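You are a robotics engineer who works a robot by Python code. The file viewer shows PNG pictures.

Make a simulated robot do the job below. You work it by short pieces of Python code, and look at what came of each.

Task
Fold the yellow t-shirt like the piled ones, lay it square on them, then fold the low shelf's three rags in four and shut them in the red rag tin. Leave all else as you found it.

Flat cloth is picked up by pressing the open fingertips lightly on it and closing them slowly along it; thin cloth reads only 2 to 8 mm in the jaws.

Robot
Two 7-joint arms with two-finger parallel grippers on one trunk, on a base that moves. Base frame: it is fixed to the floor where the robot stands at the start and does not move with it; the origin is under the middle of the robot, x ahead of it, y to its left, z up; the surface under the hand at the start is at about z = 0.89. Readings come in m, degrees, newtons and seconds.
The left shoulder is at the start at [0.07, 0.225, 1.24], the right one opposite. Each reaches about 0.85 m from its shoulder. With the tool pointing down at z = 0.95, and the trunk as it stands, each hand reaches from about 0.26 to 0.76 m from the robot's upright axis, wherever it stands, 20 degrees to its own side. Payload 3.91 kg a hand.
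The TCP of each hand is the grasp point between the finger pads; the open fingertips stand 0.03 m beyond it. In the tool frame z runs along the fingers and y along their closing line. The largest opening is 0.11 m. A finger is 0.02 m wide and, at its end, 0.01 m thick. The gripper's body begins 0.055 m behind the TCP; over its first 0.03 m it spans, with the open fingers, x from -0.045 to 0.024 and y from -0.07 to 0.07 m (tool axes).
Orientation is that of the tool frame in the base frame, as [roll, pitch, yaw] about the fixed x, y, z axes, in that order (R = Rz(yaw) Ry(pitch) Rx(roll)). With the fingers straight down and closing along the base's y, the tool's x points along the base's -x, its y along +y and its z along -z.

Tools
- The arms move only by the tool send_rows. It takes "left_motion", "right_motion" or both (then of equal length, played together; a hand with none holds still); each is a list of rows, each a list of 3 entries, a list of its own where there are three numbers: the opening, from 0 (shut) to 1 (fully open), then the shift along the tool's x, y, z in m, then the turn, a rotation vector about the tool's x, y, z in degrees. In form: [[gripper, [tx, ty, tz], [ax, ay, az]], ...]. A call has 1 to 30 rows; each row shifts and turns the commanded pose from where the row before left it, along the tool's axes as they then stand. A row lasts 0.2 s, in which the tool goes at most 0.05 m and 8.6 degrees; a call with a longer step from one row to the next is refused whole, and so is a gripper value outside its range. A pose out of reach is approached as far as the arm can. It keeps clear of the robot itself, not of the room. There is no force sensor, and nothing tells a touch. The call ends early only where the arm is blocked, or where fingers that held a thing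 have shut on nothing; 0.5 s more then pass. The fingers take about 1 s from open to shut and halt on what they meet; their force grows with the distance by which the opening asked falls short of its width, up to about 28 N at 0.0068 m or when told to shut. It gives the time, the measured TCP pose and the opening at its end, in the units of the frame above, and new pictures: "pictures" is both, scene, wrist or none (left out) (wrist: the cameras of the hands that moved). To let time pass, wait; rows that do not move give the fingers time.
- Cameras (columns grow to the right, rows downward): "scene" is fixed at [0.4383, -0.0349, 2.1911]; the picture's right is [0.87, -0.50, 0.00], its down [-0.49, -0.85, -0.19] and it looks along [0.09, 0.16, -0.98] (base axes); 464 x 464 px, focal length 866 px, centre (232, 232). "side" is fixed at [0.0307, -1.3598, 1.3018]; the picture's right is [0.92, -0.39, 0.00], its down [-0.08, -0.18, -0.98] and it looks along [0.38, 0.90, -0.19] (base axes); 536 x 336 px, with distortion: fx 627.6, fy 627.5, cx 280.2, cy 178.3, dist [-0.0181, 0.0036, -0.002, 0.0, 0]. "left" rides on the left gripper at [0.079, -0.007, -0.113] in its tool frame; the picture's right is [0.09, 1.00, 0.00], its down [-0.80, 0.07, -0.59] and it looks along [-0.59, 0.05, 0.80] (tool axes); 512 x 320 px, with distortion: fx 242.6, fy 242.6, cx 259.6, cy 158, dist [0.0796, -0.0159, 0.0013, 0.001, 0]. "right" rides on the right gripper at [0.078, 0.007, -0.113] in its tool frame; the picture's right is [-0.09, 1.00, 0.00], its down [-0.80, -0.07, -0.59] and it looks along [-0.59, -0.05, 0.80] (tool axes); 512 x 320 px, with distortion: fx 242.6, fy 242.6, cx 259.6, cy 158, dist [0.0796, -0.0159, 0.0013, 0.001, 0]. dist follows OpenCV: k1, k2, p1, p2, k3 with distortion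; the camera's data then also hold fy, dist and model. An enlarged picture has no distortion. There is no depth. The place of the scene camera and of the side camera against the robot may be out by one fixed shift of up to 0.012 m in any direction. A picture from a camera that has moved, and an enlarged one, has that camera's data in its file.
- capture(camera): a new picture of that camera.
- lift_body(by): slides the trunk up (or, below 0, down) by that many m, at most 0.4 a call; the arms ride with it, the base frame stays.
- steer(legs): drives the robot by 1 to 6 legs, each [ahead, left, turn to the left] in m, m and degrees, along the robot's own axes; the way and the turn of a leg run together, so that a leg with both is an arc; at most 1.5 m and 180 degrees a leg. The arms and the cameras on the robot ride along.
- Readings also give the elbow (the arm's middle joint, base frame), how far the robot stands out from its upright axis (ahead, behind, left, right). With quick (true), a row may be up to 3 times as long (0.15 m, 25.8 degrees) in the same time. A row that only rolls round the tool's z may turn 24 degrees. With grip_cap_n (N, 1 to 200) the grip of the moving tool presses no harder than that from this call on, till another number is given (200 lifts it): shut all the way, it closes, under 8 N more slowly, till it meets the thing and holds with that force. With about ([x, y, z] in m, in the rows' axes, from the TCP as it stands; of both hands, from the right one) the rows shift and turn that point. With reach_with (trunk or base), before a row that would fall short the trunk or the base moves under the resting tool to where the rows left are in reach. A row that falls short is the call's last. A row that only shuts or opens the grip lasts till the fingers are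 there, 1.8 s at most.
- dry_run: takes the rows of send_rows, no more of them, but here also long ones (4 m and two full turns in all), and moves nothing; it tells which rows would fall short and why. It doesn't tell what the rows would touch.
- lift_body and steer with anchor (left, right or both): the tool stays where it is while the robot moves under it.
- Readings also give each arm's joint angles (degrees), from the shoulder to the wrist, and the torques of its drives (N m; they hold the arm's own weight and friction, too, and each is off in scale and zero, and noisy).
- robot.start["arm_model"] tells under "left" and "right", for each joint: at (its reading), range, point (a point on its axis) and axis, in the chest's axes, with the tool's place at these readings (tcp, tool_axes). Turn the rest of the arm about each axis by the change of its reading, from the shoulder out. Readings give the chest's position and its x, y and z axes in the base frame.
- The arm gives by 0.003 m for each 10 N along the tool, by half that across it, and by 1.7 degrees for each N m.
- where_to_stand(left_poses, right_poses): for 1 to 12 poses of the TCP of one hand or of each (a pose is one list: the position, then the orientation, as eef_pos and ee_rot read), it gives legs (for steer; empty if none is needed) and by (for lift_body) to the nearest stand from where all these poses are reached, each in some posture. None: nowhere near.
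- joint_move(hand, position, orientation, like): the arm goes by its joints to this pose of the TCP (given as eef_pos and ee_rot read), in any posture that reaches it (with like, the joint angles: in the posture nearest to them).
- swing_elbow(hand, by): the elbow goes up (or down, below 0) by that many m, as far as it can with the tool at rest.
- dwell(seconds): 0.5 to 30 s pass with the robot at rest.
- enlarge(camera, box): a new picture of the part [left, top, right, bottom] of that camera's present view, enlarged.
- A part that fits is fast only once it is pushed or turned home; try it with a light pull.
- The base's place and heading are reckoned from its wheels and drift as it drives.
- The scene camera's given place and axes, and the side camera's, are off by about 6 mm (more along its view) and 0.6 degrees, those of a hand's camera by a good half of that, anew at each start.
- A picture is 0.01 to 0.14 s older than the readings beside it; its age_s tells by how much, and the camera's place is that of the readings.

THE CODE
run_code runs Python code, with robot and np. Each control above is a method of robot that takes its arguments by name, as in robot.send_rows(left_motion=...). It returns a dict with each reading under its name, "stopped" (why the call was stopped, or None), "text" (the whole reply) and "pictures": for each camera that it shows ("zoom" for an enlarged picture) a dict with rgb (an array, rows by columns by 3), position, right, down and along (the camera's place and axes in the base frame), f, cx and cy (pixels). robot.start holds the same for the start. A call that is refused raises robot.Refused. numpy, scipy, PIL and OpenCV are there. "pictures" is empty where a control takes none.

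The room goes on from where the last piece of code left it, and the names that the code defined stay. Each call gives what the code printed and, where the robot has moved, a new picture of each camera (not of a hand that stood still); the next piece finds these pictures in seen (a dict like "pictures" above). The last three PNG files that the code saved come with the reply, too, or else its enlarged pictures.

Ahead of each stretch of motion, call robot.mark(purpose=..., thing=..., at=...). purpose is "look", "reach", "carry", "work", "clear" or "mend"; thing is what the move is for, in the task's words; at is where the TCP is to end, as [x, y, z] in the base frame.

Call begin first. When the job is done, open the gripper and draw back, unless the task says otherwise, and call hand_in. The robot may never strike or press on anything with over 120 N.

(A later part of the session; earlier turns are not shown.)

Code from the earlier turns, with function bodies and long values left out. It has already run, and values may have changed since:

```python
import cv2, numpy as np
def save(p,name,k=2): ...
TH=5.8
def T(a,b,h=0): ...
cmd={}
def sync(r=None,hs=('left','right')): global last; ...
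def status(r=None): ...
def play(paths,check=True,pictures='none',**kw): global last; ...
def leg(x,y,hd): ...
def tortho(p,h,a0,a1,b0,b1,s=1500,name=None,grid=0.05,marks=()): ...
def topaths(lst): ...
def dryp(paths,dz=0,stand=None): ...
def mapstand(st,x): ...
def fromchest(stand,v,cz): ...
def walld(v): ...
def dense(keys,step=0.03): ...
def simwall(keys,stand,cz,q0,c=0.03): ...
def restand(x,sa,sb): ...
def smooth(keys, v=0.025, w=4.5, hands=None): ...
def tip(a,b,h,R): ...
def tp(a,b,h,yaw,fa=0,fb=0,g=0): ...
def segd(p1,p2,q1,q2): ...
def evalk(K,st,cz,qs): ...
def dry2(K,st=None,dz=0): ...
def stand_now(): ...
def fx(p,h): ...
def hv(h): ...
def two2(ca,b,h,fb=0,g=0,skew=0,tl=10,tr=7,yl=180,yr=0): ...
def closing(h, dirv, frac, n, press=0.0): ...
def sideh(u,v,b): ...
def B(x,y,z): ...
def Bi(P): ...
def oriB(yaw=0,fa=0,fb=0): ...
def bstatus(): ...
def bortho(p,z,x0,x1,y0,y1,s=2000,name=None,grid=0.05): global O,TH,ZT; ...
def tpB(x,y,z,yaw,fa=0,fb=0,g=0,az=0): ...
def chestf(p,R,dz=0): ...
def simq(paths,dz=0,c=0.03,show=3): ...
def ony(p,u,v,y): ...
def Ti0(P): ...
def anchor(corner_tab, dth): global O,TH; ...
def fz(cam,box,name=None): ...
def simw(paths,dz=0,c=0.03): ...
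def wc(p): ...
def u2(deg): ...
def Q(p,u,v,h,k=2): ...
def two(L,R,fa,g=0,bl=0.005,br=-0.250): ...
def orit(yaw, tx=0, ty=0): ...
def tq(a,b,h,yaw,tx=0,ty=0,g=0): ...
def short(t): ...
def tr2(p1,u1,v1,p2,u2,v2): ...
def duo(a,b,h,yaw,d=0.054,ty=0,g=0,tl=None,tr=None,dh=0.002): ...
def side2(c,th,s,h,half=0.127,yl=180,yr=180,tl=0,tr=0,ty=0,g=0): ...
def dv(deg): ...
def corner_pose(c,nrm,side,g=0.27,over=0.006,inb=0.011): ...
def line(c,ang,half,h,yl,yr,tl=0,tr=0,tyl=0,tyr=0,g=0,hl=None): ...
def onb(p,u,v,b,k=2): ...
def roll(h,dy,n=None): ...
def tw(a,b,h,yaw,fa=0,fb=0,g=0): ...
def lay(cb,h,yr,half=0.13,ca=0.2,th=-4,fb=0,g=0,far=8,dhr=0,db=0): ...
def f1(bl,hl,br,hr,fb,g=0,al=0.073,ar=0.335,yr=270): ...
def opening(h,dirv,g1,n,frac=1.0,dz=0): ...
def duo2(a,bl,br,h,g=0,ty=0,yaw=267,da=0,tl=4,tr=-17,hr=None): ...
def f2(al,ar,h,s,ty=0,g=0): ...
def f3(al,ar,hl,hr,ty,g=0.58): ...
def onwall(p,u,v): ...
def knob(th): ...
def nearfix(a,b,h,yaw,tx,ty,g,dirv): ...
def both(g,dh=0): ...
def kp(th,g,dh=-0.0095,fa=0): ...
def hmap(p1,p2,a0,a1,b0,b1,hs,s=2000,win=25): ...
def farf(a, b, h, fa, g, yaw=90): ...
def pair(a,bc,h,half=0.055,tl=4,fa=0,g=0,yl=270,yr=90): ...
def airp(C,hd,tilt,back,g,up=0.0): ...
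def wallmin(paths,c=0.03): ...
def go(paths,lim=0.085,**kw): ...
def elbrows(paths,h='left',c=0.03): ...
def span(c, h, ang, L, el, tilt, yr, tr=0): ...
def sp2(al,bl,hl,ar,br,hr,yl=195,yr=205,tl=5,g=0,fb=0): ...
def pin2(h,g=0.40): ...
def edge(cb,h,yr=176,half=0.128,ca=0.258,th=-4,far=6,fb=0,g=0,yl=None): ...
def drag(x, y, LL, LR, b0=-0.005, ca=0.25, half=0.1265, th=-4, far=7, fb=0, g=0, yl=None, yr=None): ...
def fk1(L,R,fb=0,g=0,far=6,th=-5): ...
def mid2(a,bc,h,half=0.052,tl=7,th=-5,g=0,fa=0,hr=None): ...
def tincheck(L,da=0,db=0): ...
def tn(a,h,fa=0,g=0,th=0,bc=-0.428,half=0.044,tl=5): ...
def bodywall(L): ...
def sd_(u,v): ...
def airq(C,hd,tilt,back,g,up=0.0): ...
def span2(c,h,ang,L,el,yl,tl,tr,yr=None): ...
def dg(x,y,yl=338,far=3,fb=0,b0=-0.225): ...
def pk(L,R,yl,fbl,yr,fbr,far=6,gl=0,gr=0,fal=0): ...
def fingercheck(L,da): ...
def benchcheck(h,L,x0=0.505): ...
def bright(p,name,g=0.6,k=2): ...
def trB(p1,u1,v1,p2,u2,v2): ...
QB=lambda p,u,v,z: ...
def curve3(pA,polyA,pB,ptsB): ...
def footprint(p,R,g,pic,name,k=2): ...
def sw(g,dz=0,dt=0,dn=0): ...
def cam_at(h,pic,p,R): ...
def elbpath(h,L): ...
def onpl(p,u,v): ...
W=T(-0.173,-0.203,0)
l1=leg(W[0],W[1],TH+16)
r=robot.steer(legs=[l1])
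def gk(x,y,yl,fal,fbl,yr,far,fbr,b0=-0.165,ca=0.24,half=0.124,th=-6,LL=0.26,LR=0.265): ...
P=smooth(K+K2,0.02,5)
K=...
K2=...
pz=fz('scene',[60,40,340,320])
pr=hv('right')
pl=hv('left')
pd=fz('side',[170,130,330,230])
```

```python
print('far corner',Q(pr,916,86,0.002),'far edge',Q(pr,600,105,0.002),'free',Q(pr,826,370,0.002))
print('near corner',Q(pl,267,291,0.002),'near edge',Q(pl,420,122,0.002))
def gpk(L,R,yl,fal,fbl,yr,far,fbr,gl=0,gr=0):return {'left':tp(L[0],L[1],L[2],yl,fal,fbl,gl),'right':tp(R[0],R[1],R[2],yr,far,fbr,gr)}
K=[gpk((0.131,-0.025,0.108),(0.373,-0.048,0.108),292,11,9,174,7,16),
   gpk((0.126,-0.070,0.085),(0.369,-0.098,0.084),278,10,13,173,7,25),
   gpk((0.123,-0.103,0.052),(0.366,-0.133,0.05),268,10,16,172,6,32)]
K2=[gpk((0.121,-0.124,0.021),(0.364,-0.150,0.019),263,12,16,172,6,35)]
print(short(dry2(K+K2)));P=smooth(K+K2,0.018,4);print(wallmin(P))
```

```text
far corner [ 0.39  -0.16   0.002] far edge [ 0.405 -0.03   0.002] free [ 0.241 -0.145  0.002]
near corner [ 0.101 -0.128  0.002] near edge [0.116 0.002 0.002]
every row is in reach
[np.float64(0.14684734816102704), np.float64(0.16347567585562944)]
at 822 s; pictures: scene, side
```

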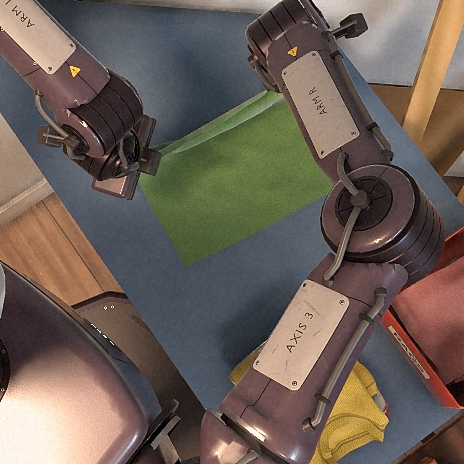

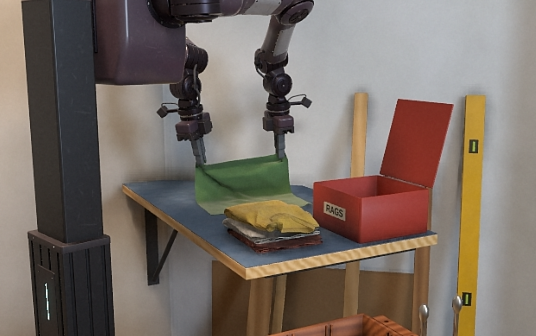

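```python
K=[gpk((0.135,-0.022,0.108),(0.376,-0.046,0.108),292,11,9,174,7,16),
   gpk((0.133,-0.064,0.085),(0.375,-0.092,0.084),278,10,13,173,7,25),
   gpk((0.131,-0.097,0.052),(0.373,-0.123,0.05),268,11,16,173,6,32),
   gpk((0.130,-0.116,0.022),(0.372,-0.138,0.02),264,13,16,173,6,35)]
robot.mark(purpose='work',thing='green rag (first fold)',at=list(K[-1]['right'][0]))
ok=go(smooth(K,0.016,4));status()
pr=hv('right');pl=hv('left');save(pr,'b.png');save(pl,'c.png');pd=fz('side',[180,160,300,235]);save(pd,'a.png',2)
```

```text
t 825.1 stopped None base [0.2133, 0.0641, 18.4] chest z 1.4165
  left tab [ 0.1236 -0.1249  0.0505] rot [167.4, -16.7, 90.0] gap 0.0023 lag [ 0.1 -0.6  0.4] q [  80  -14 -130   98  -72  -25   96] elb [0.505, 0.307, 1.357]
  right tab [ 0.3674 -0.1551  0.0434] rot [-144.9, -2.2, -3.1] gap 0.002 lag [-2.  0. -1.] q [  76   36 -123   82  -14    6  -22] elb [0.634, -0.205, 1.346]
at 825 s; pictures: scene, right, left, side, b.png, c.png, a.png
```

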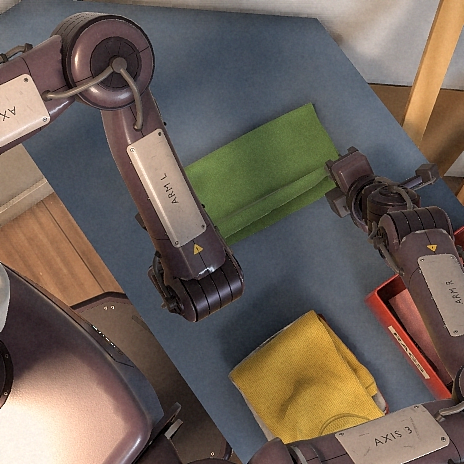

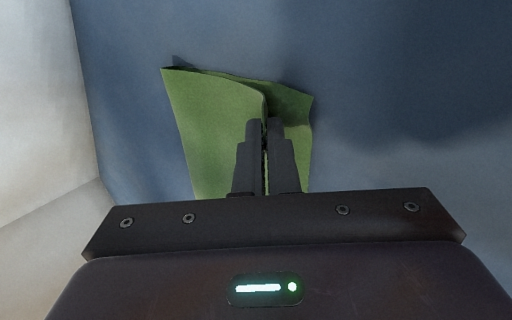

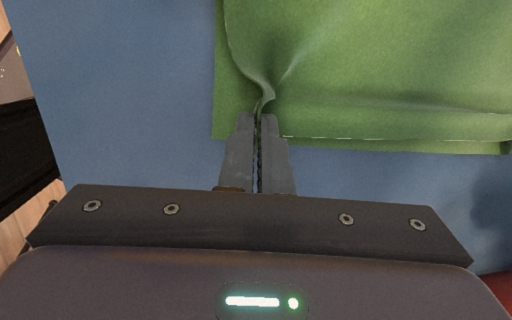

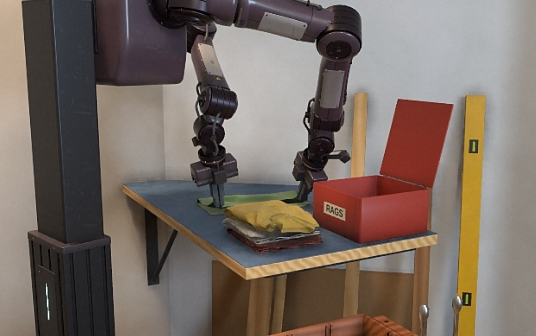

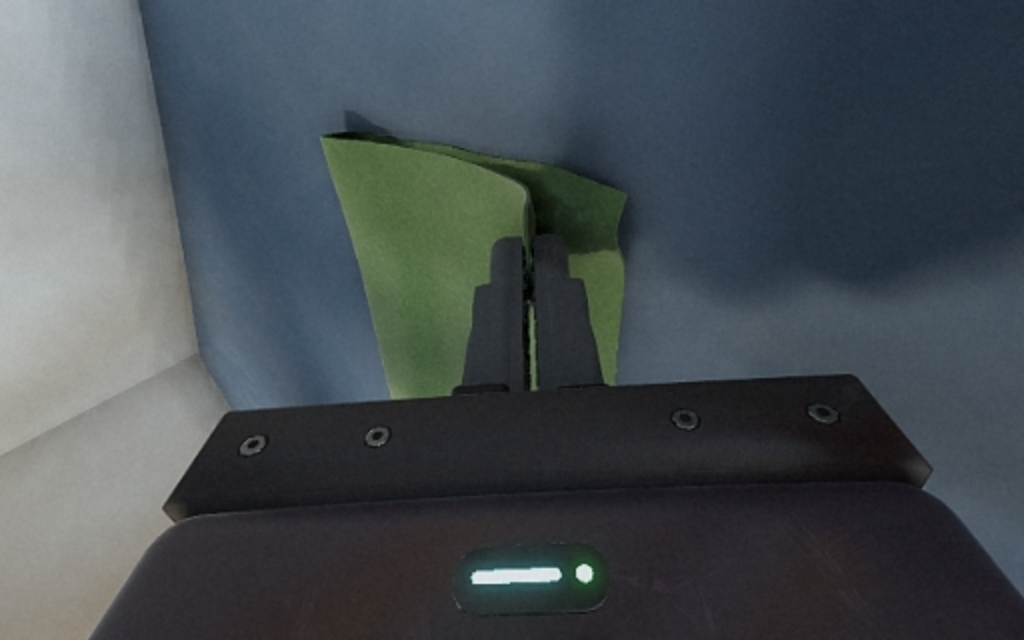

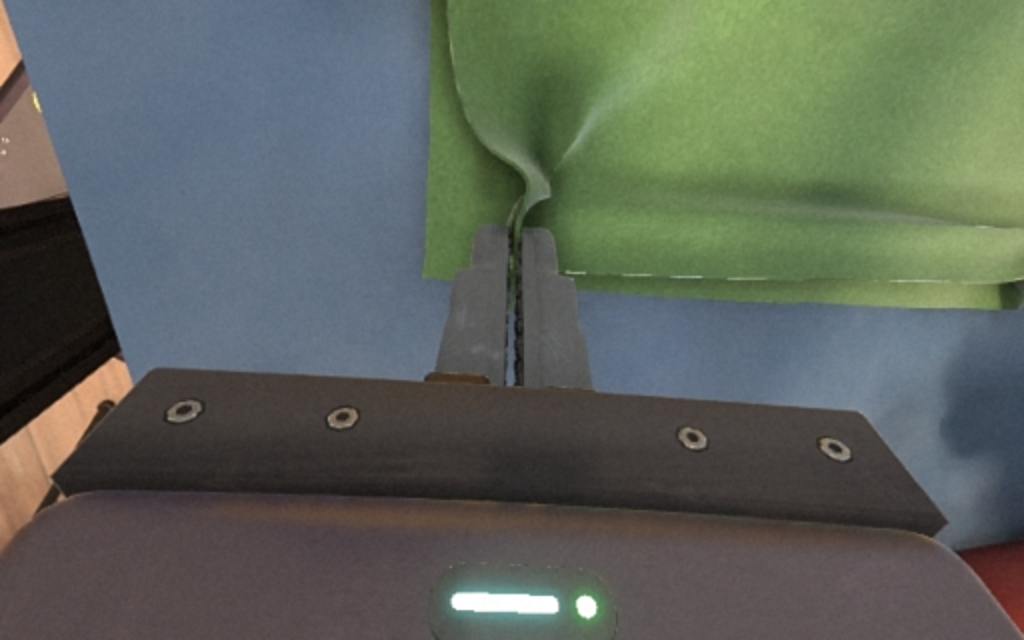

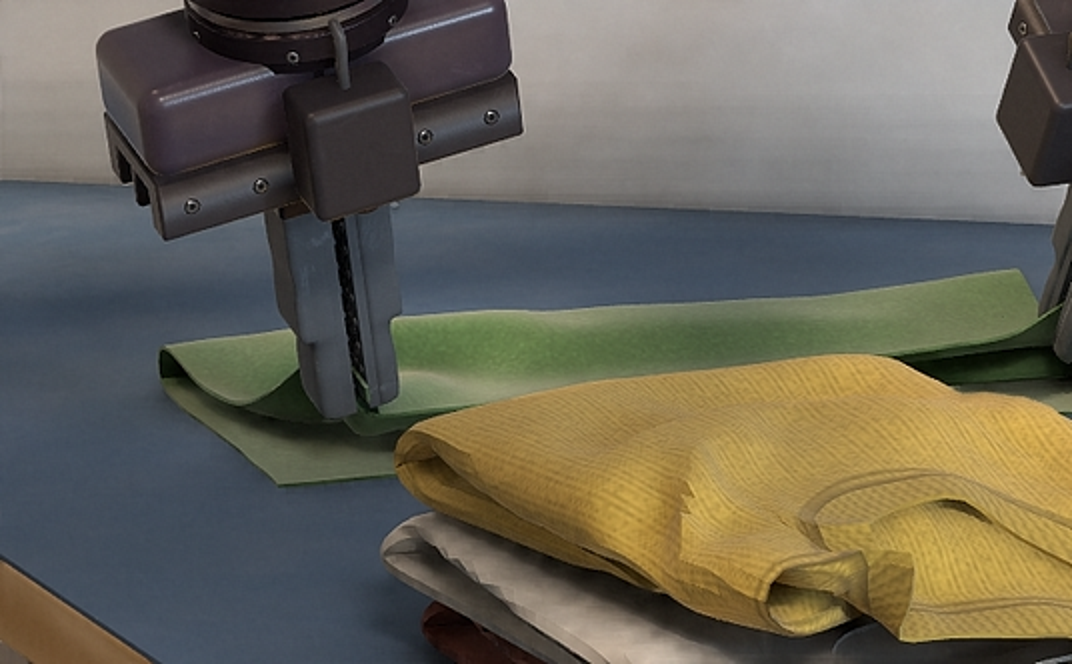

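```python
robot.mark(purpose='clear',thing='green rag (first fold)',at=list(T(0.25,-0.08,0.15)))
o={'left':opening('left',dv(180),0.28,4),'right':opening('right',dv(-90),0.26,4,frac=0.7,dz=0.004)}
ok=go(o)
K=[gpk((0.113,-0.119,0.05),(0.371,-0.169,0.045),264,13,14,172,6,33,0.32,0.3),
   gpk((0.135,-0.09,0.10),(0.355,-0.175,0.10),264,8,6,150,3,22,0.4,0.4),
   gpk((0.205,-0.042,0.12),(0.298,-0.152,0.12),264,3,-2,112,0,10,0.5,0.5),
   mid2(0.253,-0.076,0.11,0.05,5,-6.5,0.52)]
print(short(dry2(K)))
robot.mark(purpose='reach',thing='green rag (second fold)',at=list(K[-1]['right'][0]))
if ok:ok=go(smooth(K,0.025,6))
status()
pr=hv('right');pl=hv('left')
tortho(pl,0.006,0.05,0.45,-0.22,0.08,2000,'a.png');tortho(pr,0.006,0.05,0.45,-0.22,0.08,2000,'b.png')
pd=fz('side',[170,150,320,250]);save(pd,'c.png',2)
```

```text
every row is in reach
t 831.0 stopped None base [0.2133, 0.0641, 18.4] chest z 1.4167
  left tab [ 0.258  -0.0233  0.1402] rot [179.8, 5.0, 85.8] gap 0.0573 lag [-1.   0.4  0.3] q [  95   19 -120   93  -57    6   51] elb [0.459, 0.469, 1.431]
  right tab [ 0.2461 -0.1279  0.1409] rot [-180.0, 5.3, -94.3] gap 0.0577 lag [-1.   0.3  1. ] q [  83   25 -104  102  -69  -11   98] elb [0.651, -0.141, 1.376]
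at 831 s; pictures: scene, right, left, side, a.png, b.png, c.png
```

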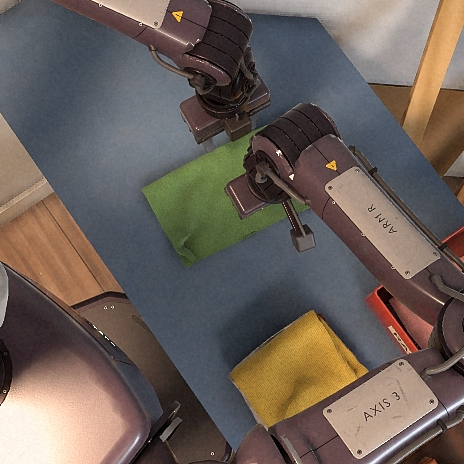

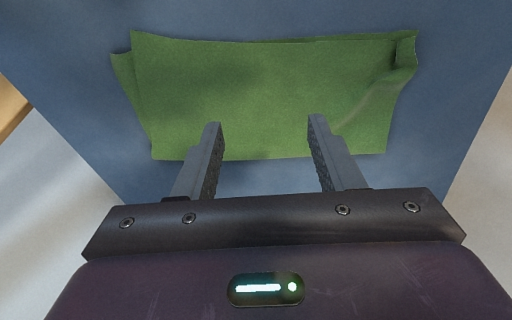

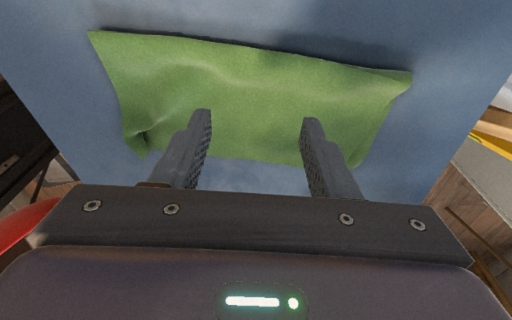

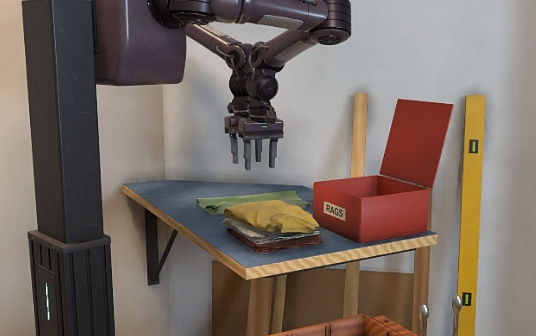

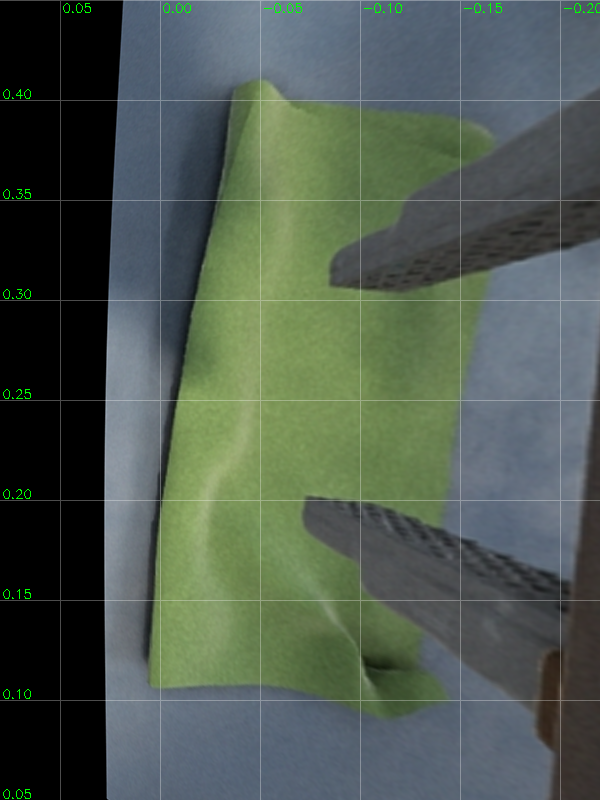

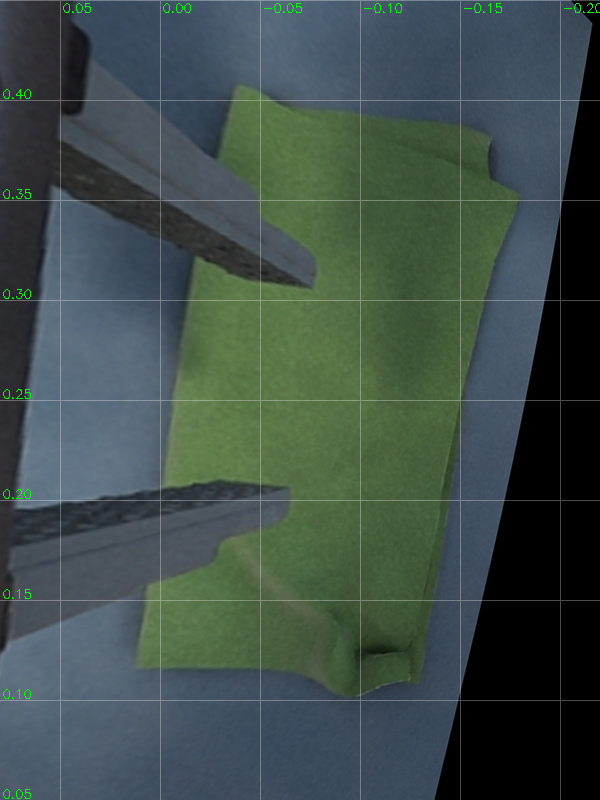

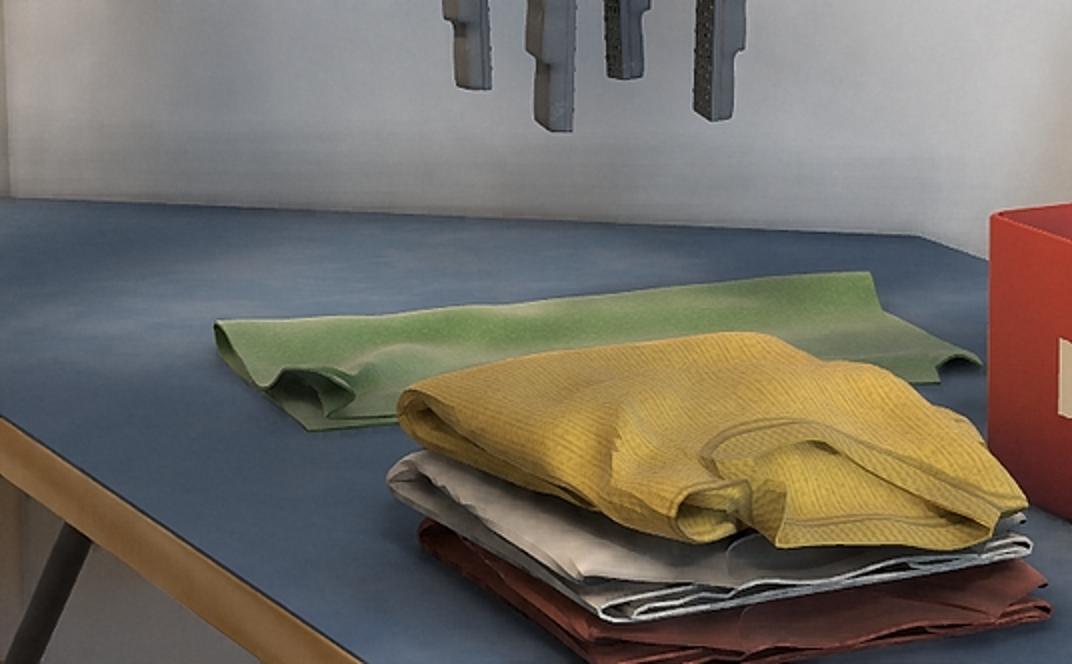

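```python
MA,MB,MT=0.2435,-0.0775,-10.5
K=[mid2(MA,MB,0.03,0.044,5,MT,0.52),mid2(MA,MB,0.008,0.044,5,MT,0.52)]
print(short(dry2(K)))
P=smooth(K,0.022,5)
for h in P:P[h]+=[mid2(MA,MB,x,0.044,5,MT,0.52)[h] for x in (0.003,-0.0005)]
robot.mark(purpose='reach',thing='green rag (second fold)',at=list(P['right'][-1][0]))
ok=go(P);status()
pr=hv('right');pl=hv('left');save(pr,'b.png');save(pl,'c.png')
```

```text
every row is in reach
t 833.5 stopped None base [0.2133, 0.0641, 18.4] chest z 1.4173
  left tab [ 0.2515 -0.0312  0.0325] rot [179.7, 4.8, 81.6] gap 0.0566 lag [-0.5  0.5  3.1] q [  82   12 -126   79  -48    2   43] elb [0.474, 0.437, 1.367]
  right tab [ 0.2341 -0.1221  0.033 ] rot [-180.0, 5.1, -98.3] gap 0.0566 lag [-1.   1.2  3.6] q [  72   19 -111   88  -57  -17   94] elb [0.637, -0.115, 1.319]
at 834 s; pictures: scene, right, left, side, b.png, c.png
```

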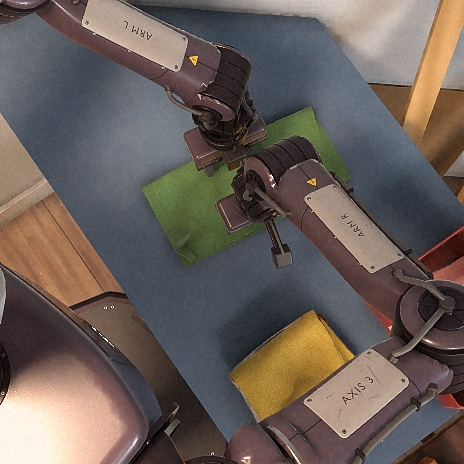

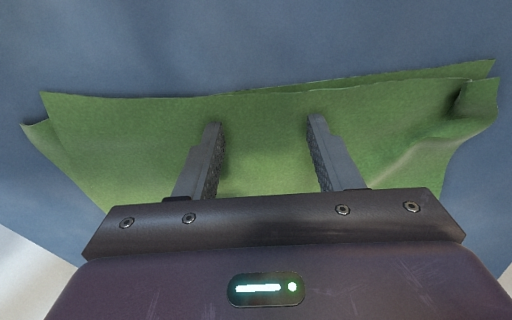

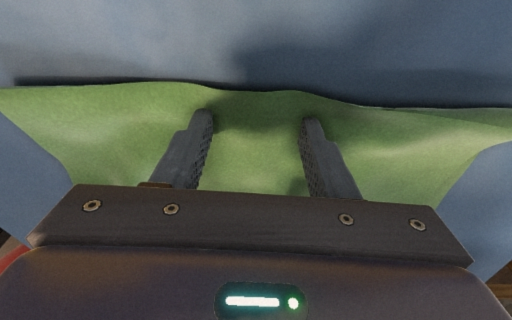

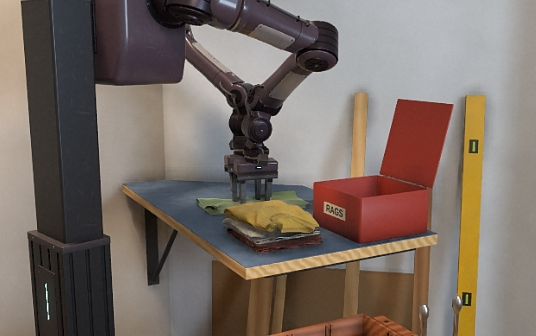

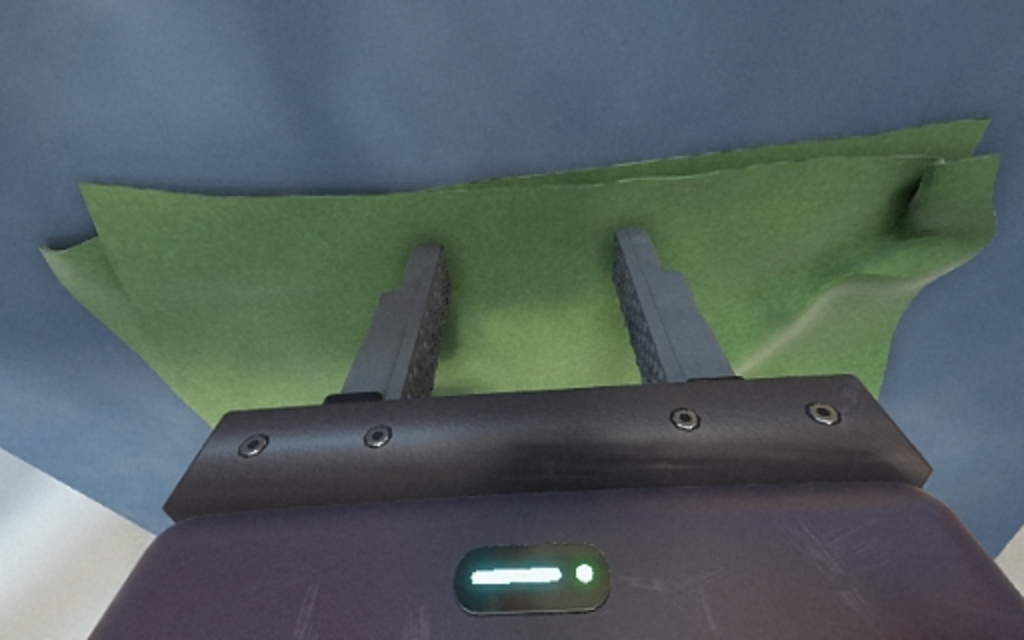

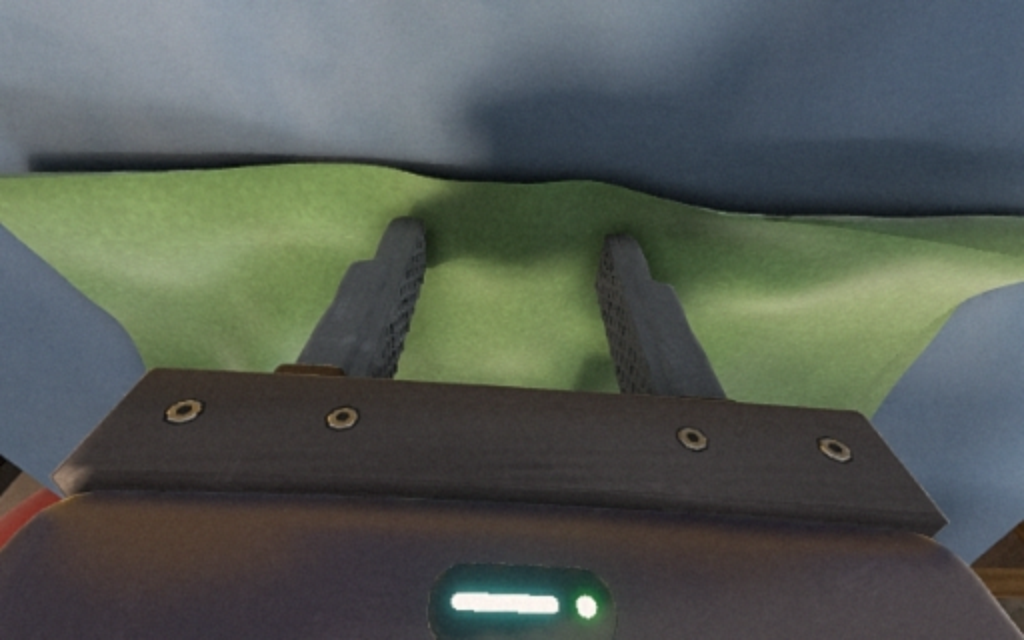

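```python
robot.mark(purpose='work',thing='green rag (second fold)',at=list(cmd['right'][0]))
P={'left':closing('left',dv(0),0,11,press=0.0005),'right':closing('right',dv(0),0,11,press=0.0003)}
ok=play(P);status()
pr=hv('right');pl=hv('left');save(pr,'b.png');save(pl,'c.png')
```

```text
t 839.0 stopped None base [0.2133, 0.0641, 18.4] chest z 1.4172
  left tab [ 0.2505 -0.0317  0.0327] rot [-180.0, 4.9, 81.7] gap 0.0086 lag [-1.5 -0.1  3.8] q [  82   12 -126   79  -48    3   43] elb [0.474, 0.436, 1.366]
  right tab [ 0.2343 -0.1217  0.0332] rot [-179.8, 5.3, -98.2] gap 0.0094 lag [-0.8  1.6  4.1] q [  72   19 -111   88  -56  -17   94] elb [0.637, -0.115, 1.319]
at 839 s; pictures: scene, right, left, side, b.png, c.png
```

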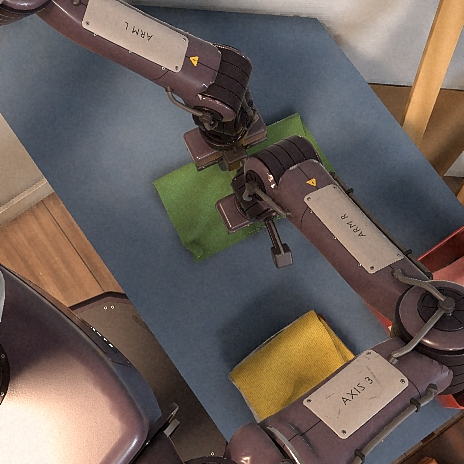

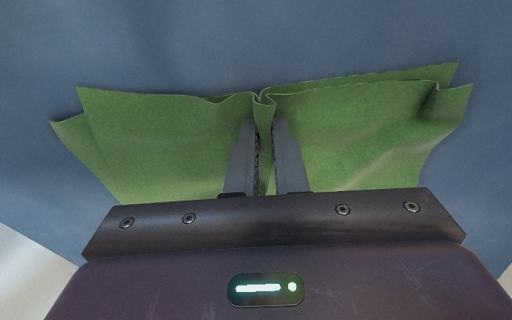

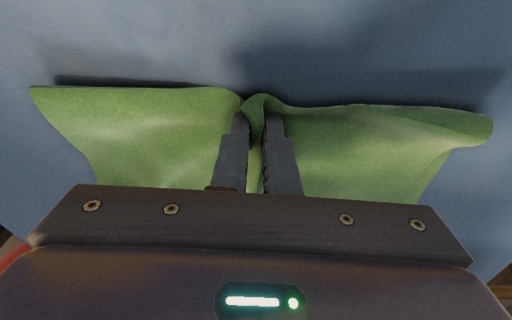

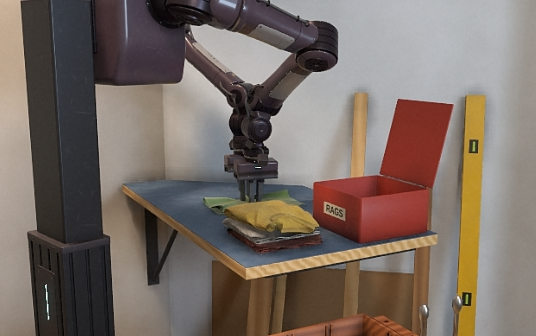

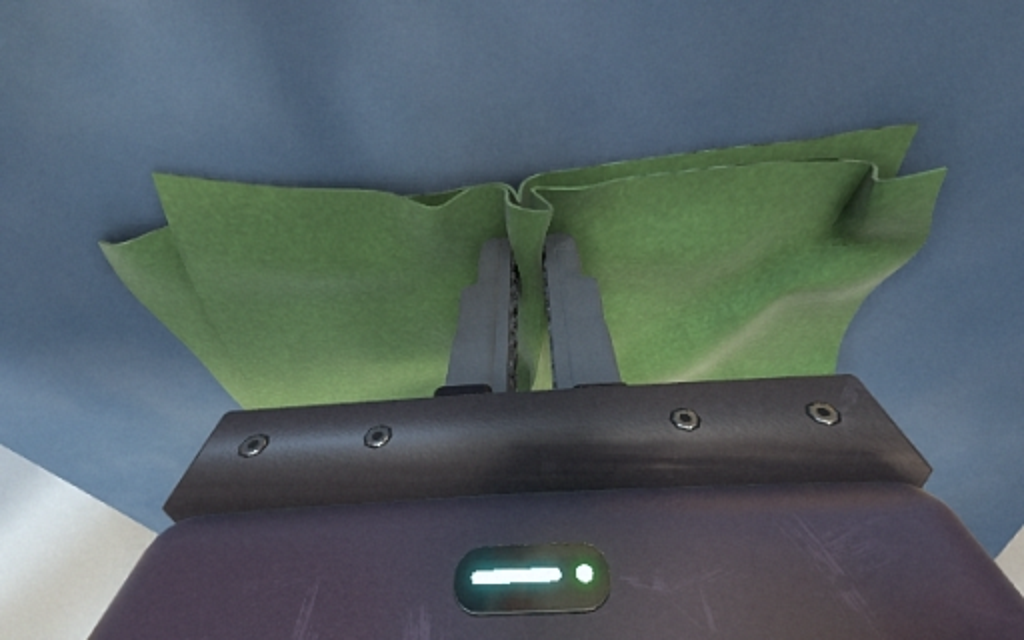

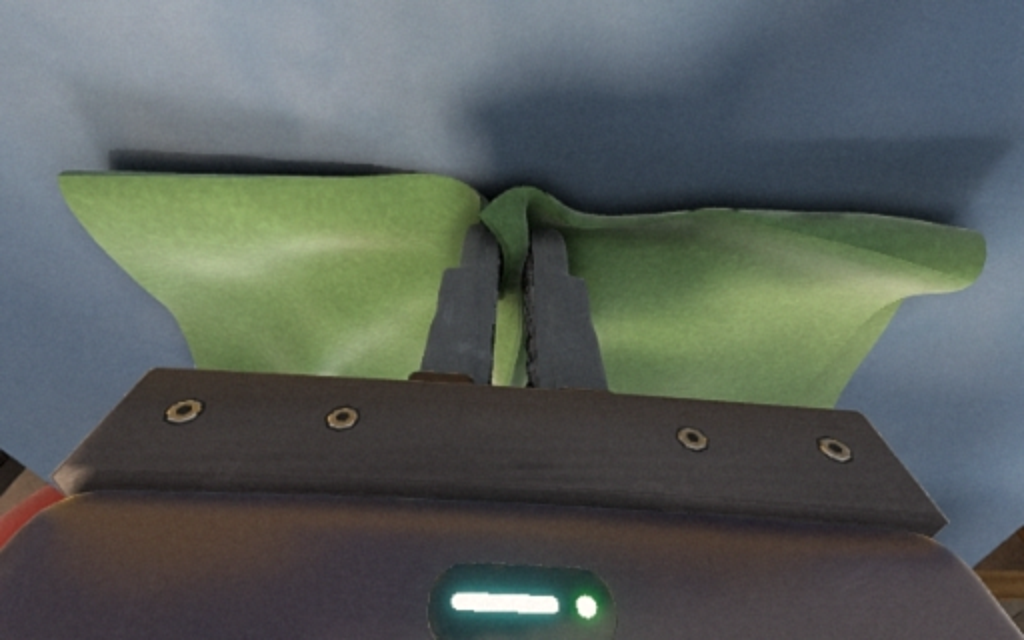

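```python
K=[mid2(MA,MB,0.06,0.044,5,MT,0),mid2(MA,MB,0.17,0.044,5,MT+1,0),mid2(0.24,MB-0.02,0.285,0.044,5,-3,0)]
print(short(dry2(K)))
robot.mark(purpose='work',thing='green rag (second fold)',at=list(K[-1]['right'][0]))
ok=go(smooth(K,0.018,5));status()
pr=hv('right');pl=hv('left');save(pr,'b.png');save(pl,'c.png')
pd=fz('side',[170,70,320,220]);save(pd,'a.png',2)
```

```text
every row is in reach
t 843.9 stopped None base [0.2133, 0.0641, 18.4] chest z 1.4179
  left tab [ 0.2412 -0.0506  0.3157] rot [179.8, 5.1, 89.3] gap 0.0074 lag [-1.2  0.3  0.8] q [ 114   22 -108  105  -70   21   65] elb [0.43, 0.474, 1.529]
  right tab [ 0.2357 -0.1437  0.315 ] rot [179.9, 5.2, -90.9] gap 0.0039 lag [-1.9  0.2  0.1] q [ 116   28 -108  117  -70   16  108] elb [0.628, -0.166, 1.532]
at 844 s; pictures: scene, right, left, side, b.png, c.png, a.png
```

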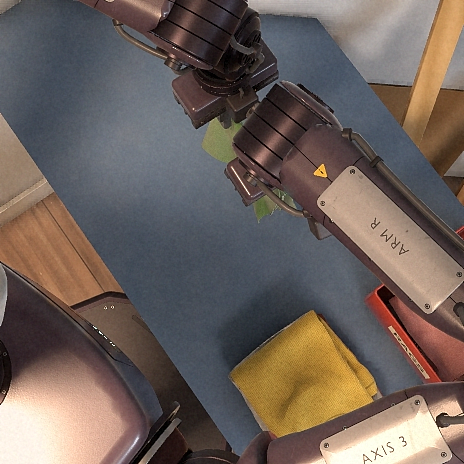

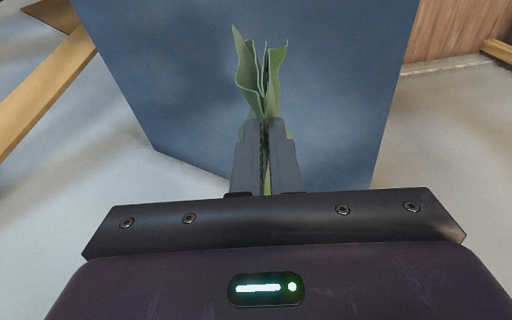

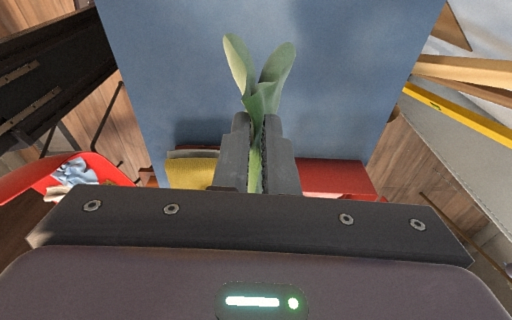

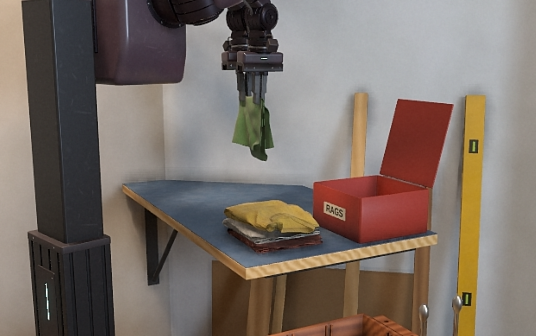

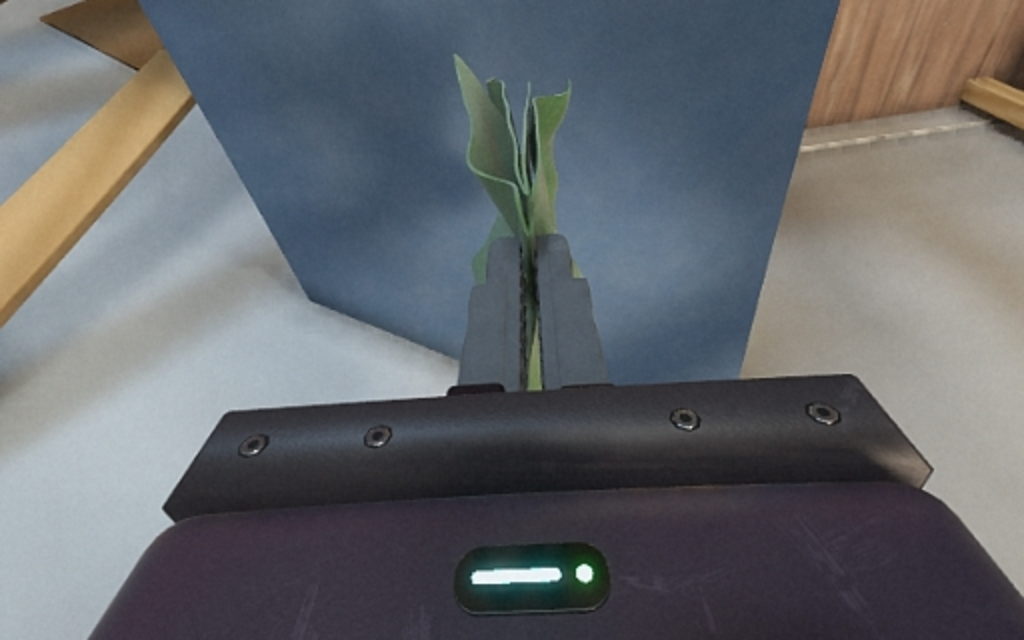

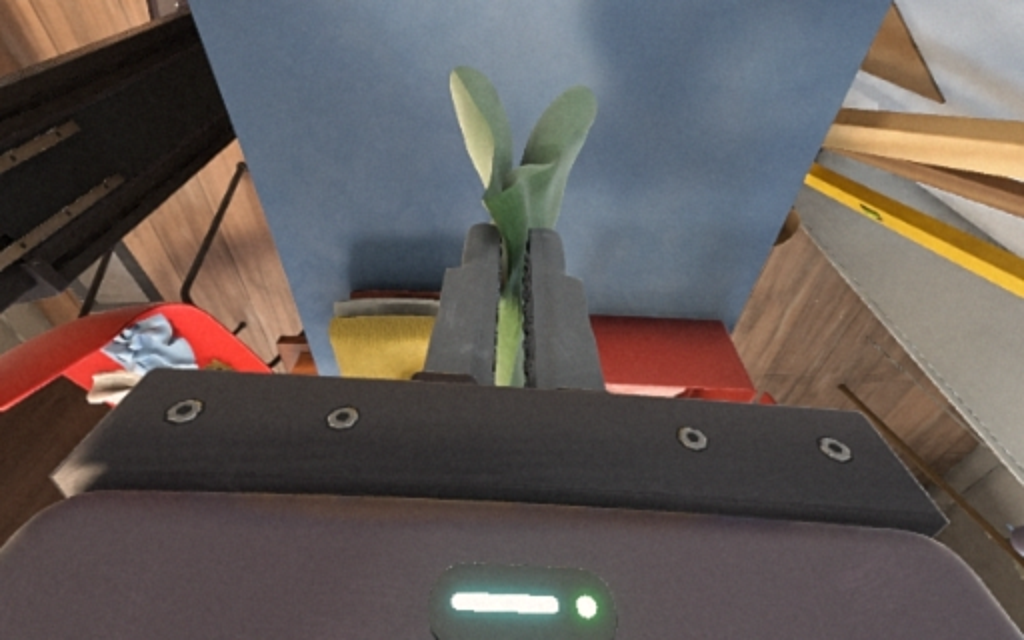

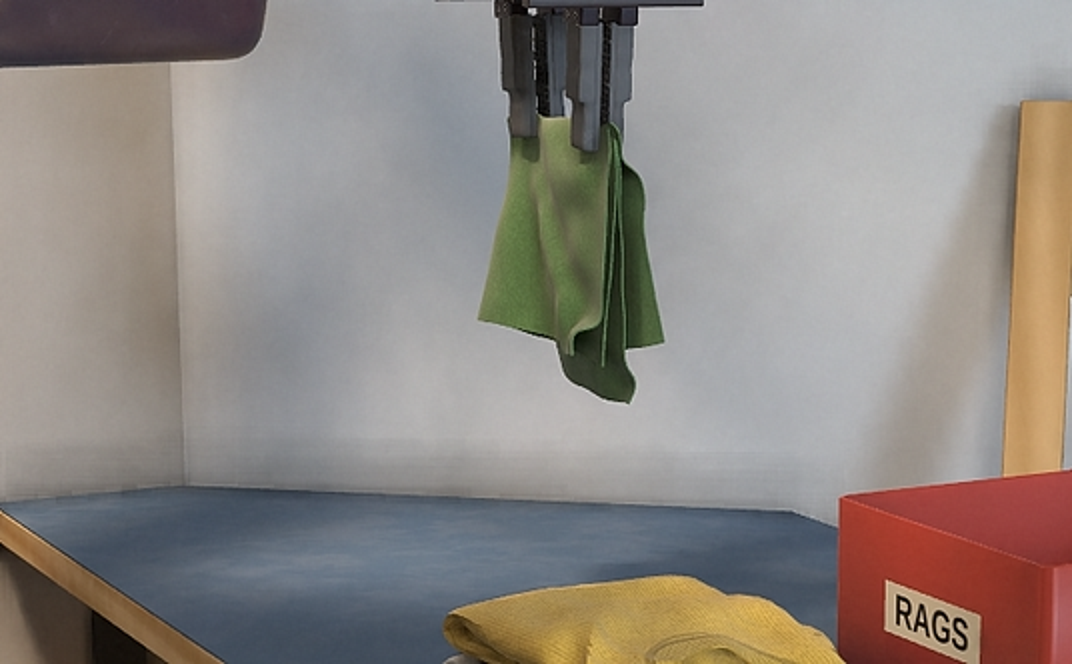

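```python
robot.mark(purpose='carry',thing='green rag',at=list(T(0.22,-0.36,0.315)))
r=robot.steer(legs=[[0,0,-31]]);sync(r);status();print(stand_now())
pr=hv('right');pl=hv('left');save(pr,'b.png');save(pl,'c.png')
pd=fz('side',[230,80,380,230]);save(pd,'a.png',2)
```

```text
t 846.3 stopped None base [0.2178, 0.0644, -12.9] chest z 1.4179
  left tab [ 0.2613 -0.2857  0.3156] rot [179.8, 5.2, 58.0] gap 0.0074 lag [0. 0. 0.] q [ 114   22 -108  105  -70   21   65] elb [0.611, 0.303, 1.529]
  right tab [ 0.2079 -0.3625  0.315 ] rot [179.9, 5.1, -122.2] gap 0.0039 lag [0. 0. 0.] q [ 116   28 -108  117  -70   16  108] elb [0.448, -0.347, 1.532]
(np.float64(-0.16790224242618695), np.float64(-0.20538489456228332), -15.1)
at 847 s; pictures: scene, right, left, side, b.png, c.png, a.png
```

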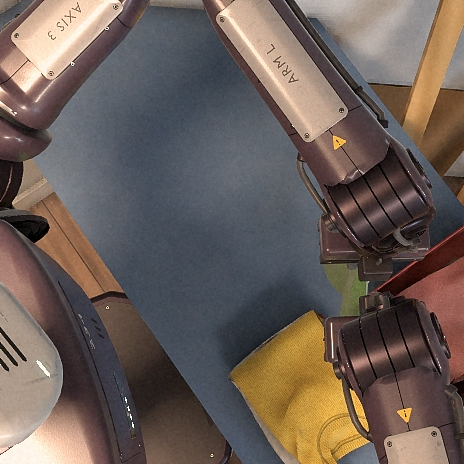

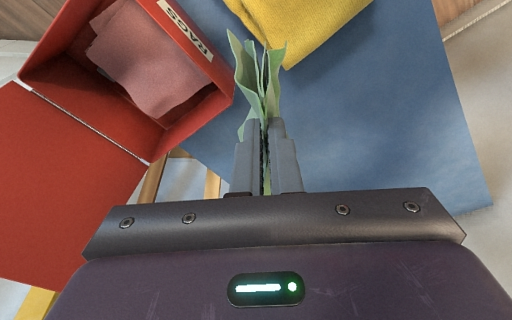

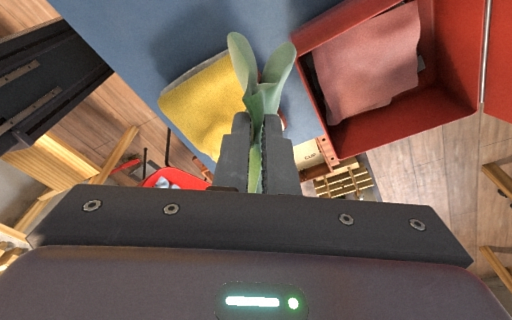

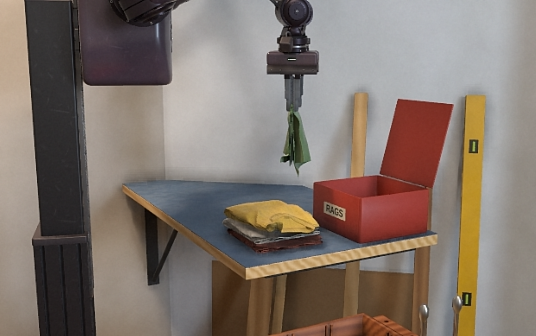

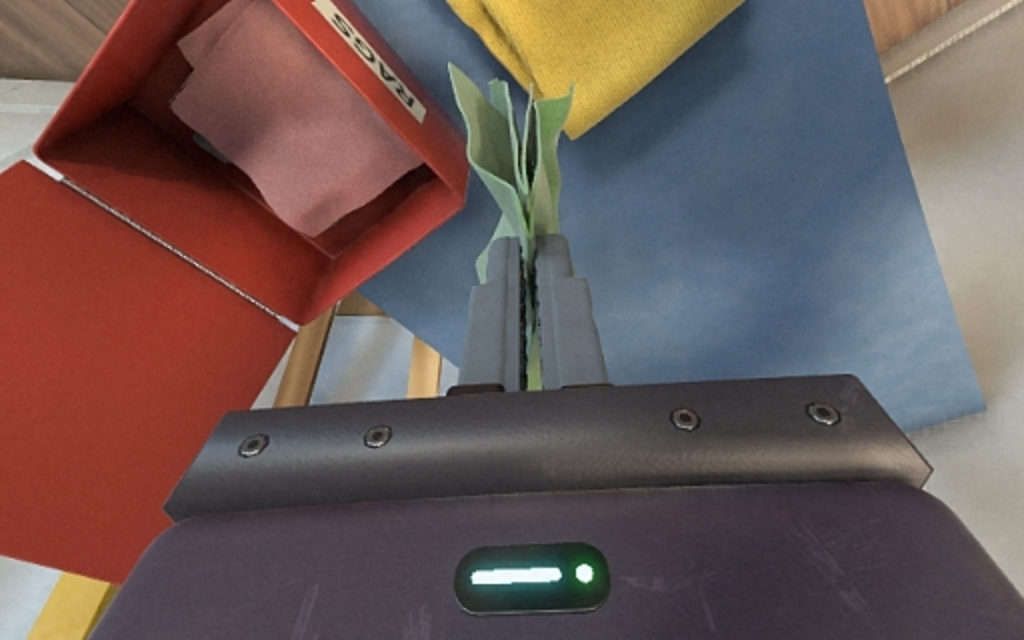

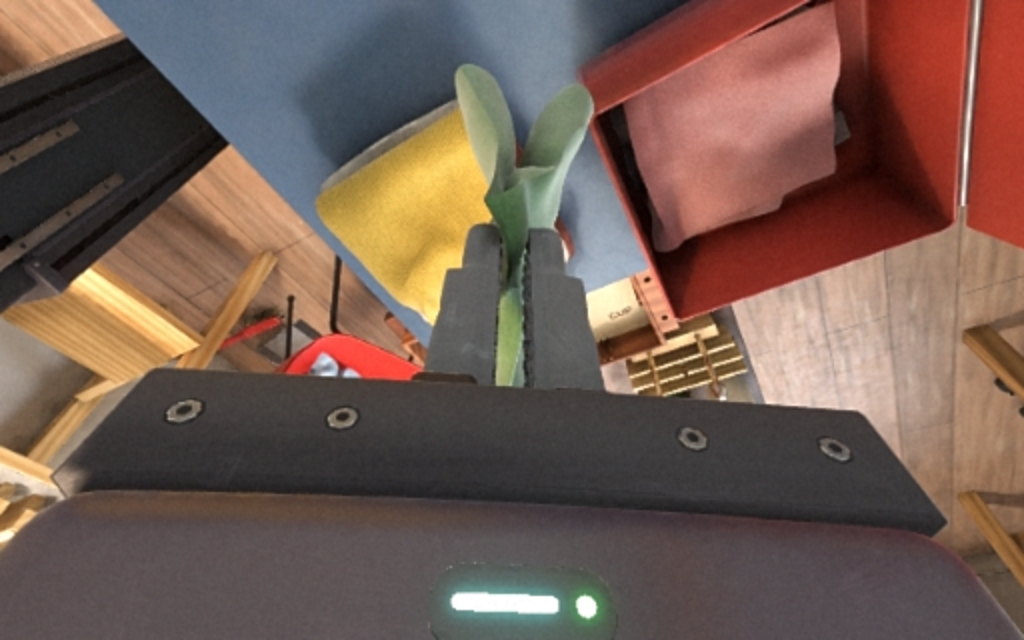

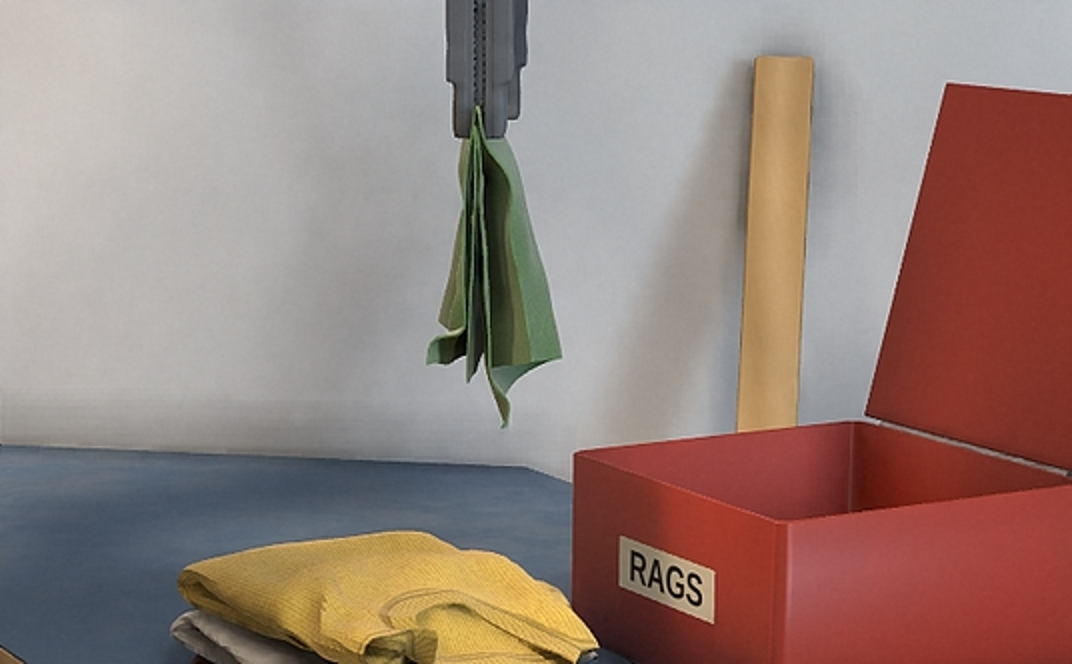

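```python
print('L rim',Q(pl,595,120,0.107),Q(pl,676,319,0.107),Q(pl,950,223,0.107))
print('R rim',Q(pr,465,207,0.107),Q(pr,303,326,0.107),Q(pr,33,150,0.107))
print('pink',tr2(pr,312,237,pl,833,3),tr2(pr,171,104,pl,835,173),tr2(pr,178,42,pl,778,209))
for hh in (0.04,0.05):print(hh,Q(pl,625,104,hh),Q(pl,660,251,hh),Q(pl,835,173,hh))
```

```text
L rim [ 0.291 -0.331  0.107] [ 0.285 -0.521  0.107] [ 0.477 -0.522  0.107]
R rim [ 0.289 -0.327  0.107] [ 0.474 -0.332  0.107] [ 0.469 -0.521  0.107]
pink (array([ 0.4488, -0.3668,  0.0355]), [0.0008, 0.0008]) (array([ 0.4392, -0.4987,  0.0267]), [0.0036, 0.0036]) (array([ 0.3957, -0.5151,  0.0225]), [0.0026, 0.0026])
0.04 [ 0.312 -0.357  0.04 ] [ 0.294 -0.497  0.04 ] [ 0.438 -0.492  0.04 ]
0.05 [ 0.311 -0.353  0.05 ] [ 0.294 -0.489  0.05 ] [ 0.434 -0.485  0.05 ]
at 847 s; pictures: none, as the robot has not moved
```

```python
DA=-0.007;BC=-0.424
K=[tn(0.325,0.288,0,0,-19,-0.378),tn(0.398,0.282,5,0,-5,BC+0.006),tn(0.432,0.24,11,0,0,BC),tn(0.448,0.195,15,0,0,BC)]
K2=[tn(0.450,0.163,15,bc=BC),tn(0.425,0.143,11,bc=BC),tn(0.388,0.109,6,bc=BC),tn(0.351,0.074,0,bc=BC)]
print(short(dry2(K+K2)))
P=smooth(K+K2,0.018,4);print([tincheck(P[h],DA,0.005) for h in P])
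robot.mark(purpose='carry',thing='green rag',at=list(K2[-1]['right'][0]))
ok=go(smooth(K,0.02,4));status()
pr=hv('right');pl=hv('left');save(pr,'b.png');save(pl,'c.png')
pd=fz('side',[290,70,440,220]);save(pd,'a.png',2)
```

```text
every row is in reach
[np.float64(0.0255), np.float64(0.0255)]
t 851.7 stopped None base [0.2178, 0.0644, -12.9] chest z 1.4188
  left tab [ 0.4328 -0.3786  0.2244] rot [165.1, 4.7, 91.1] gap 0.0074 lag [-0.4 -1.2  0.5] q [  99   -2 -118   59  -61    8   79] elb [0.618, 0.178, 1.455]
  right tab [ 0.4335 -0.4712  0.2237] rot [-164.9, 4.8, -86.3] gap 0.0039 lag [ 0.3 -0.5 -0.2] q [ 103   16 -126   68  -48   17   43] elb [0.5, -0.298, 1.474]
at 852 s; pictures: scene, right, left, side, b.png, c.png, a.png
```

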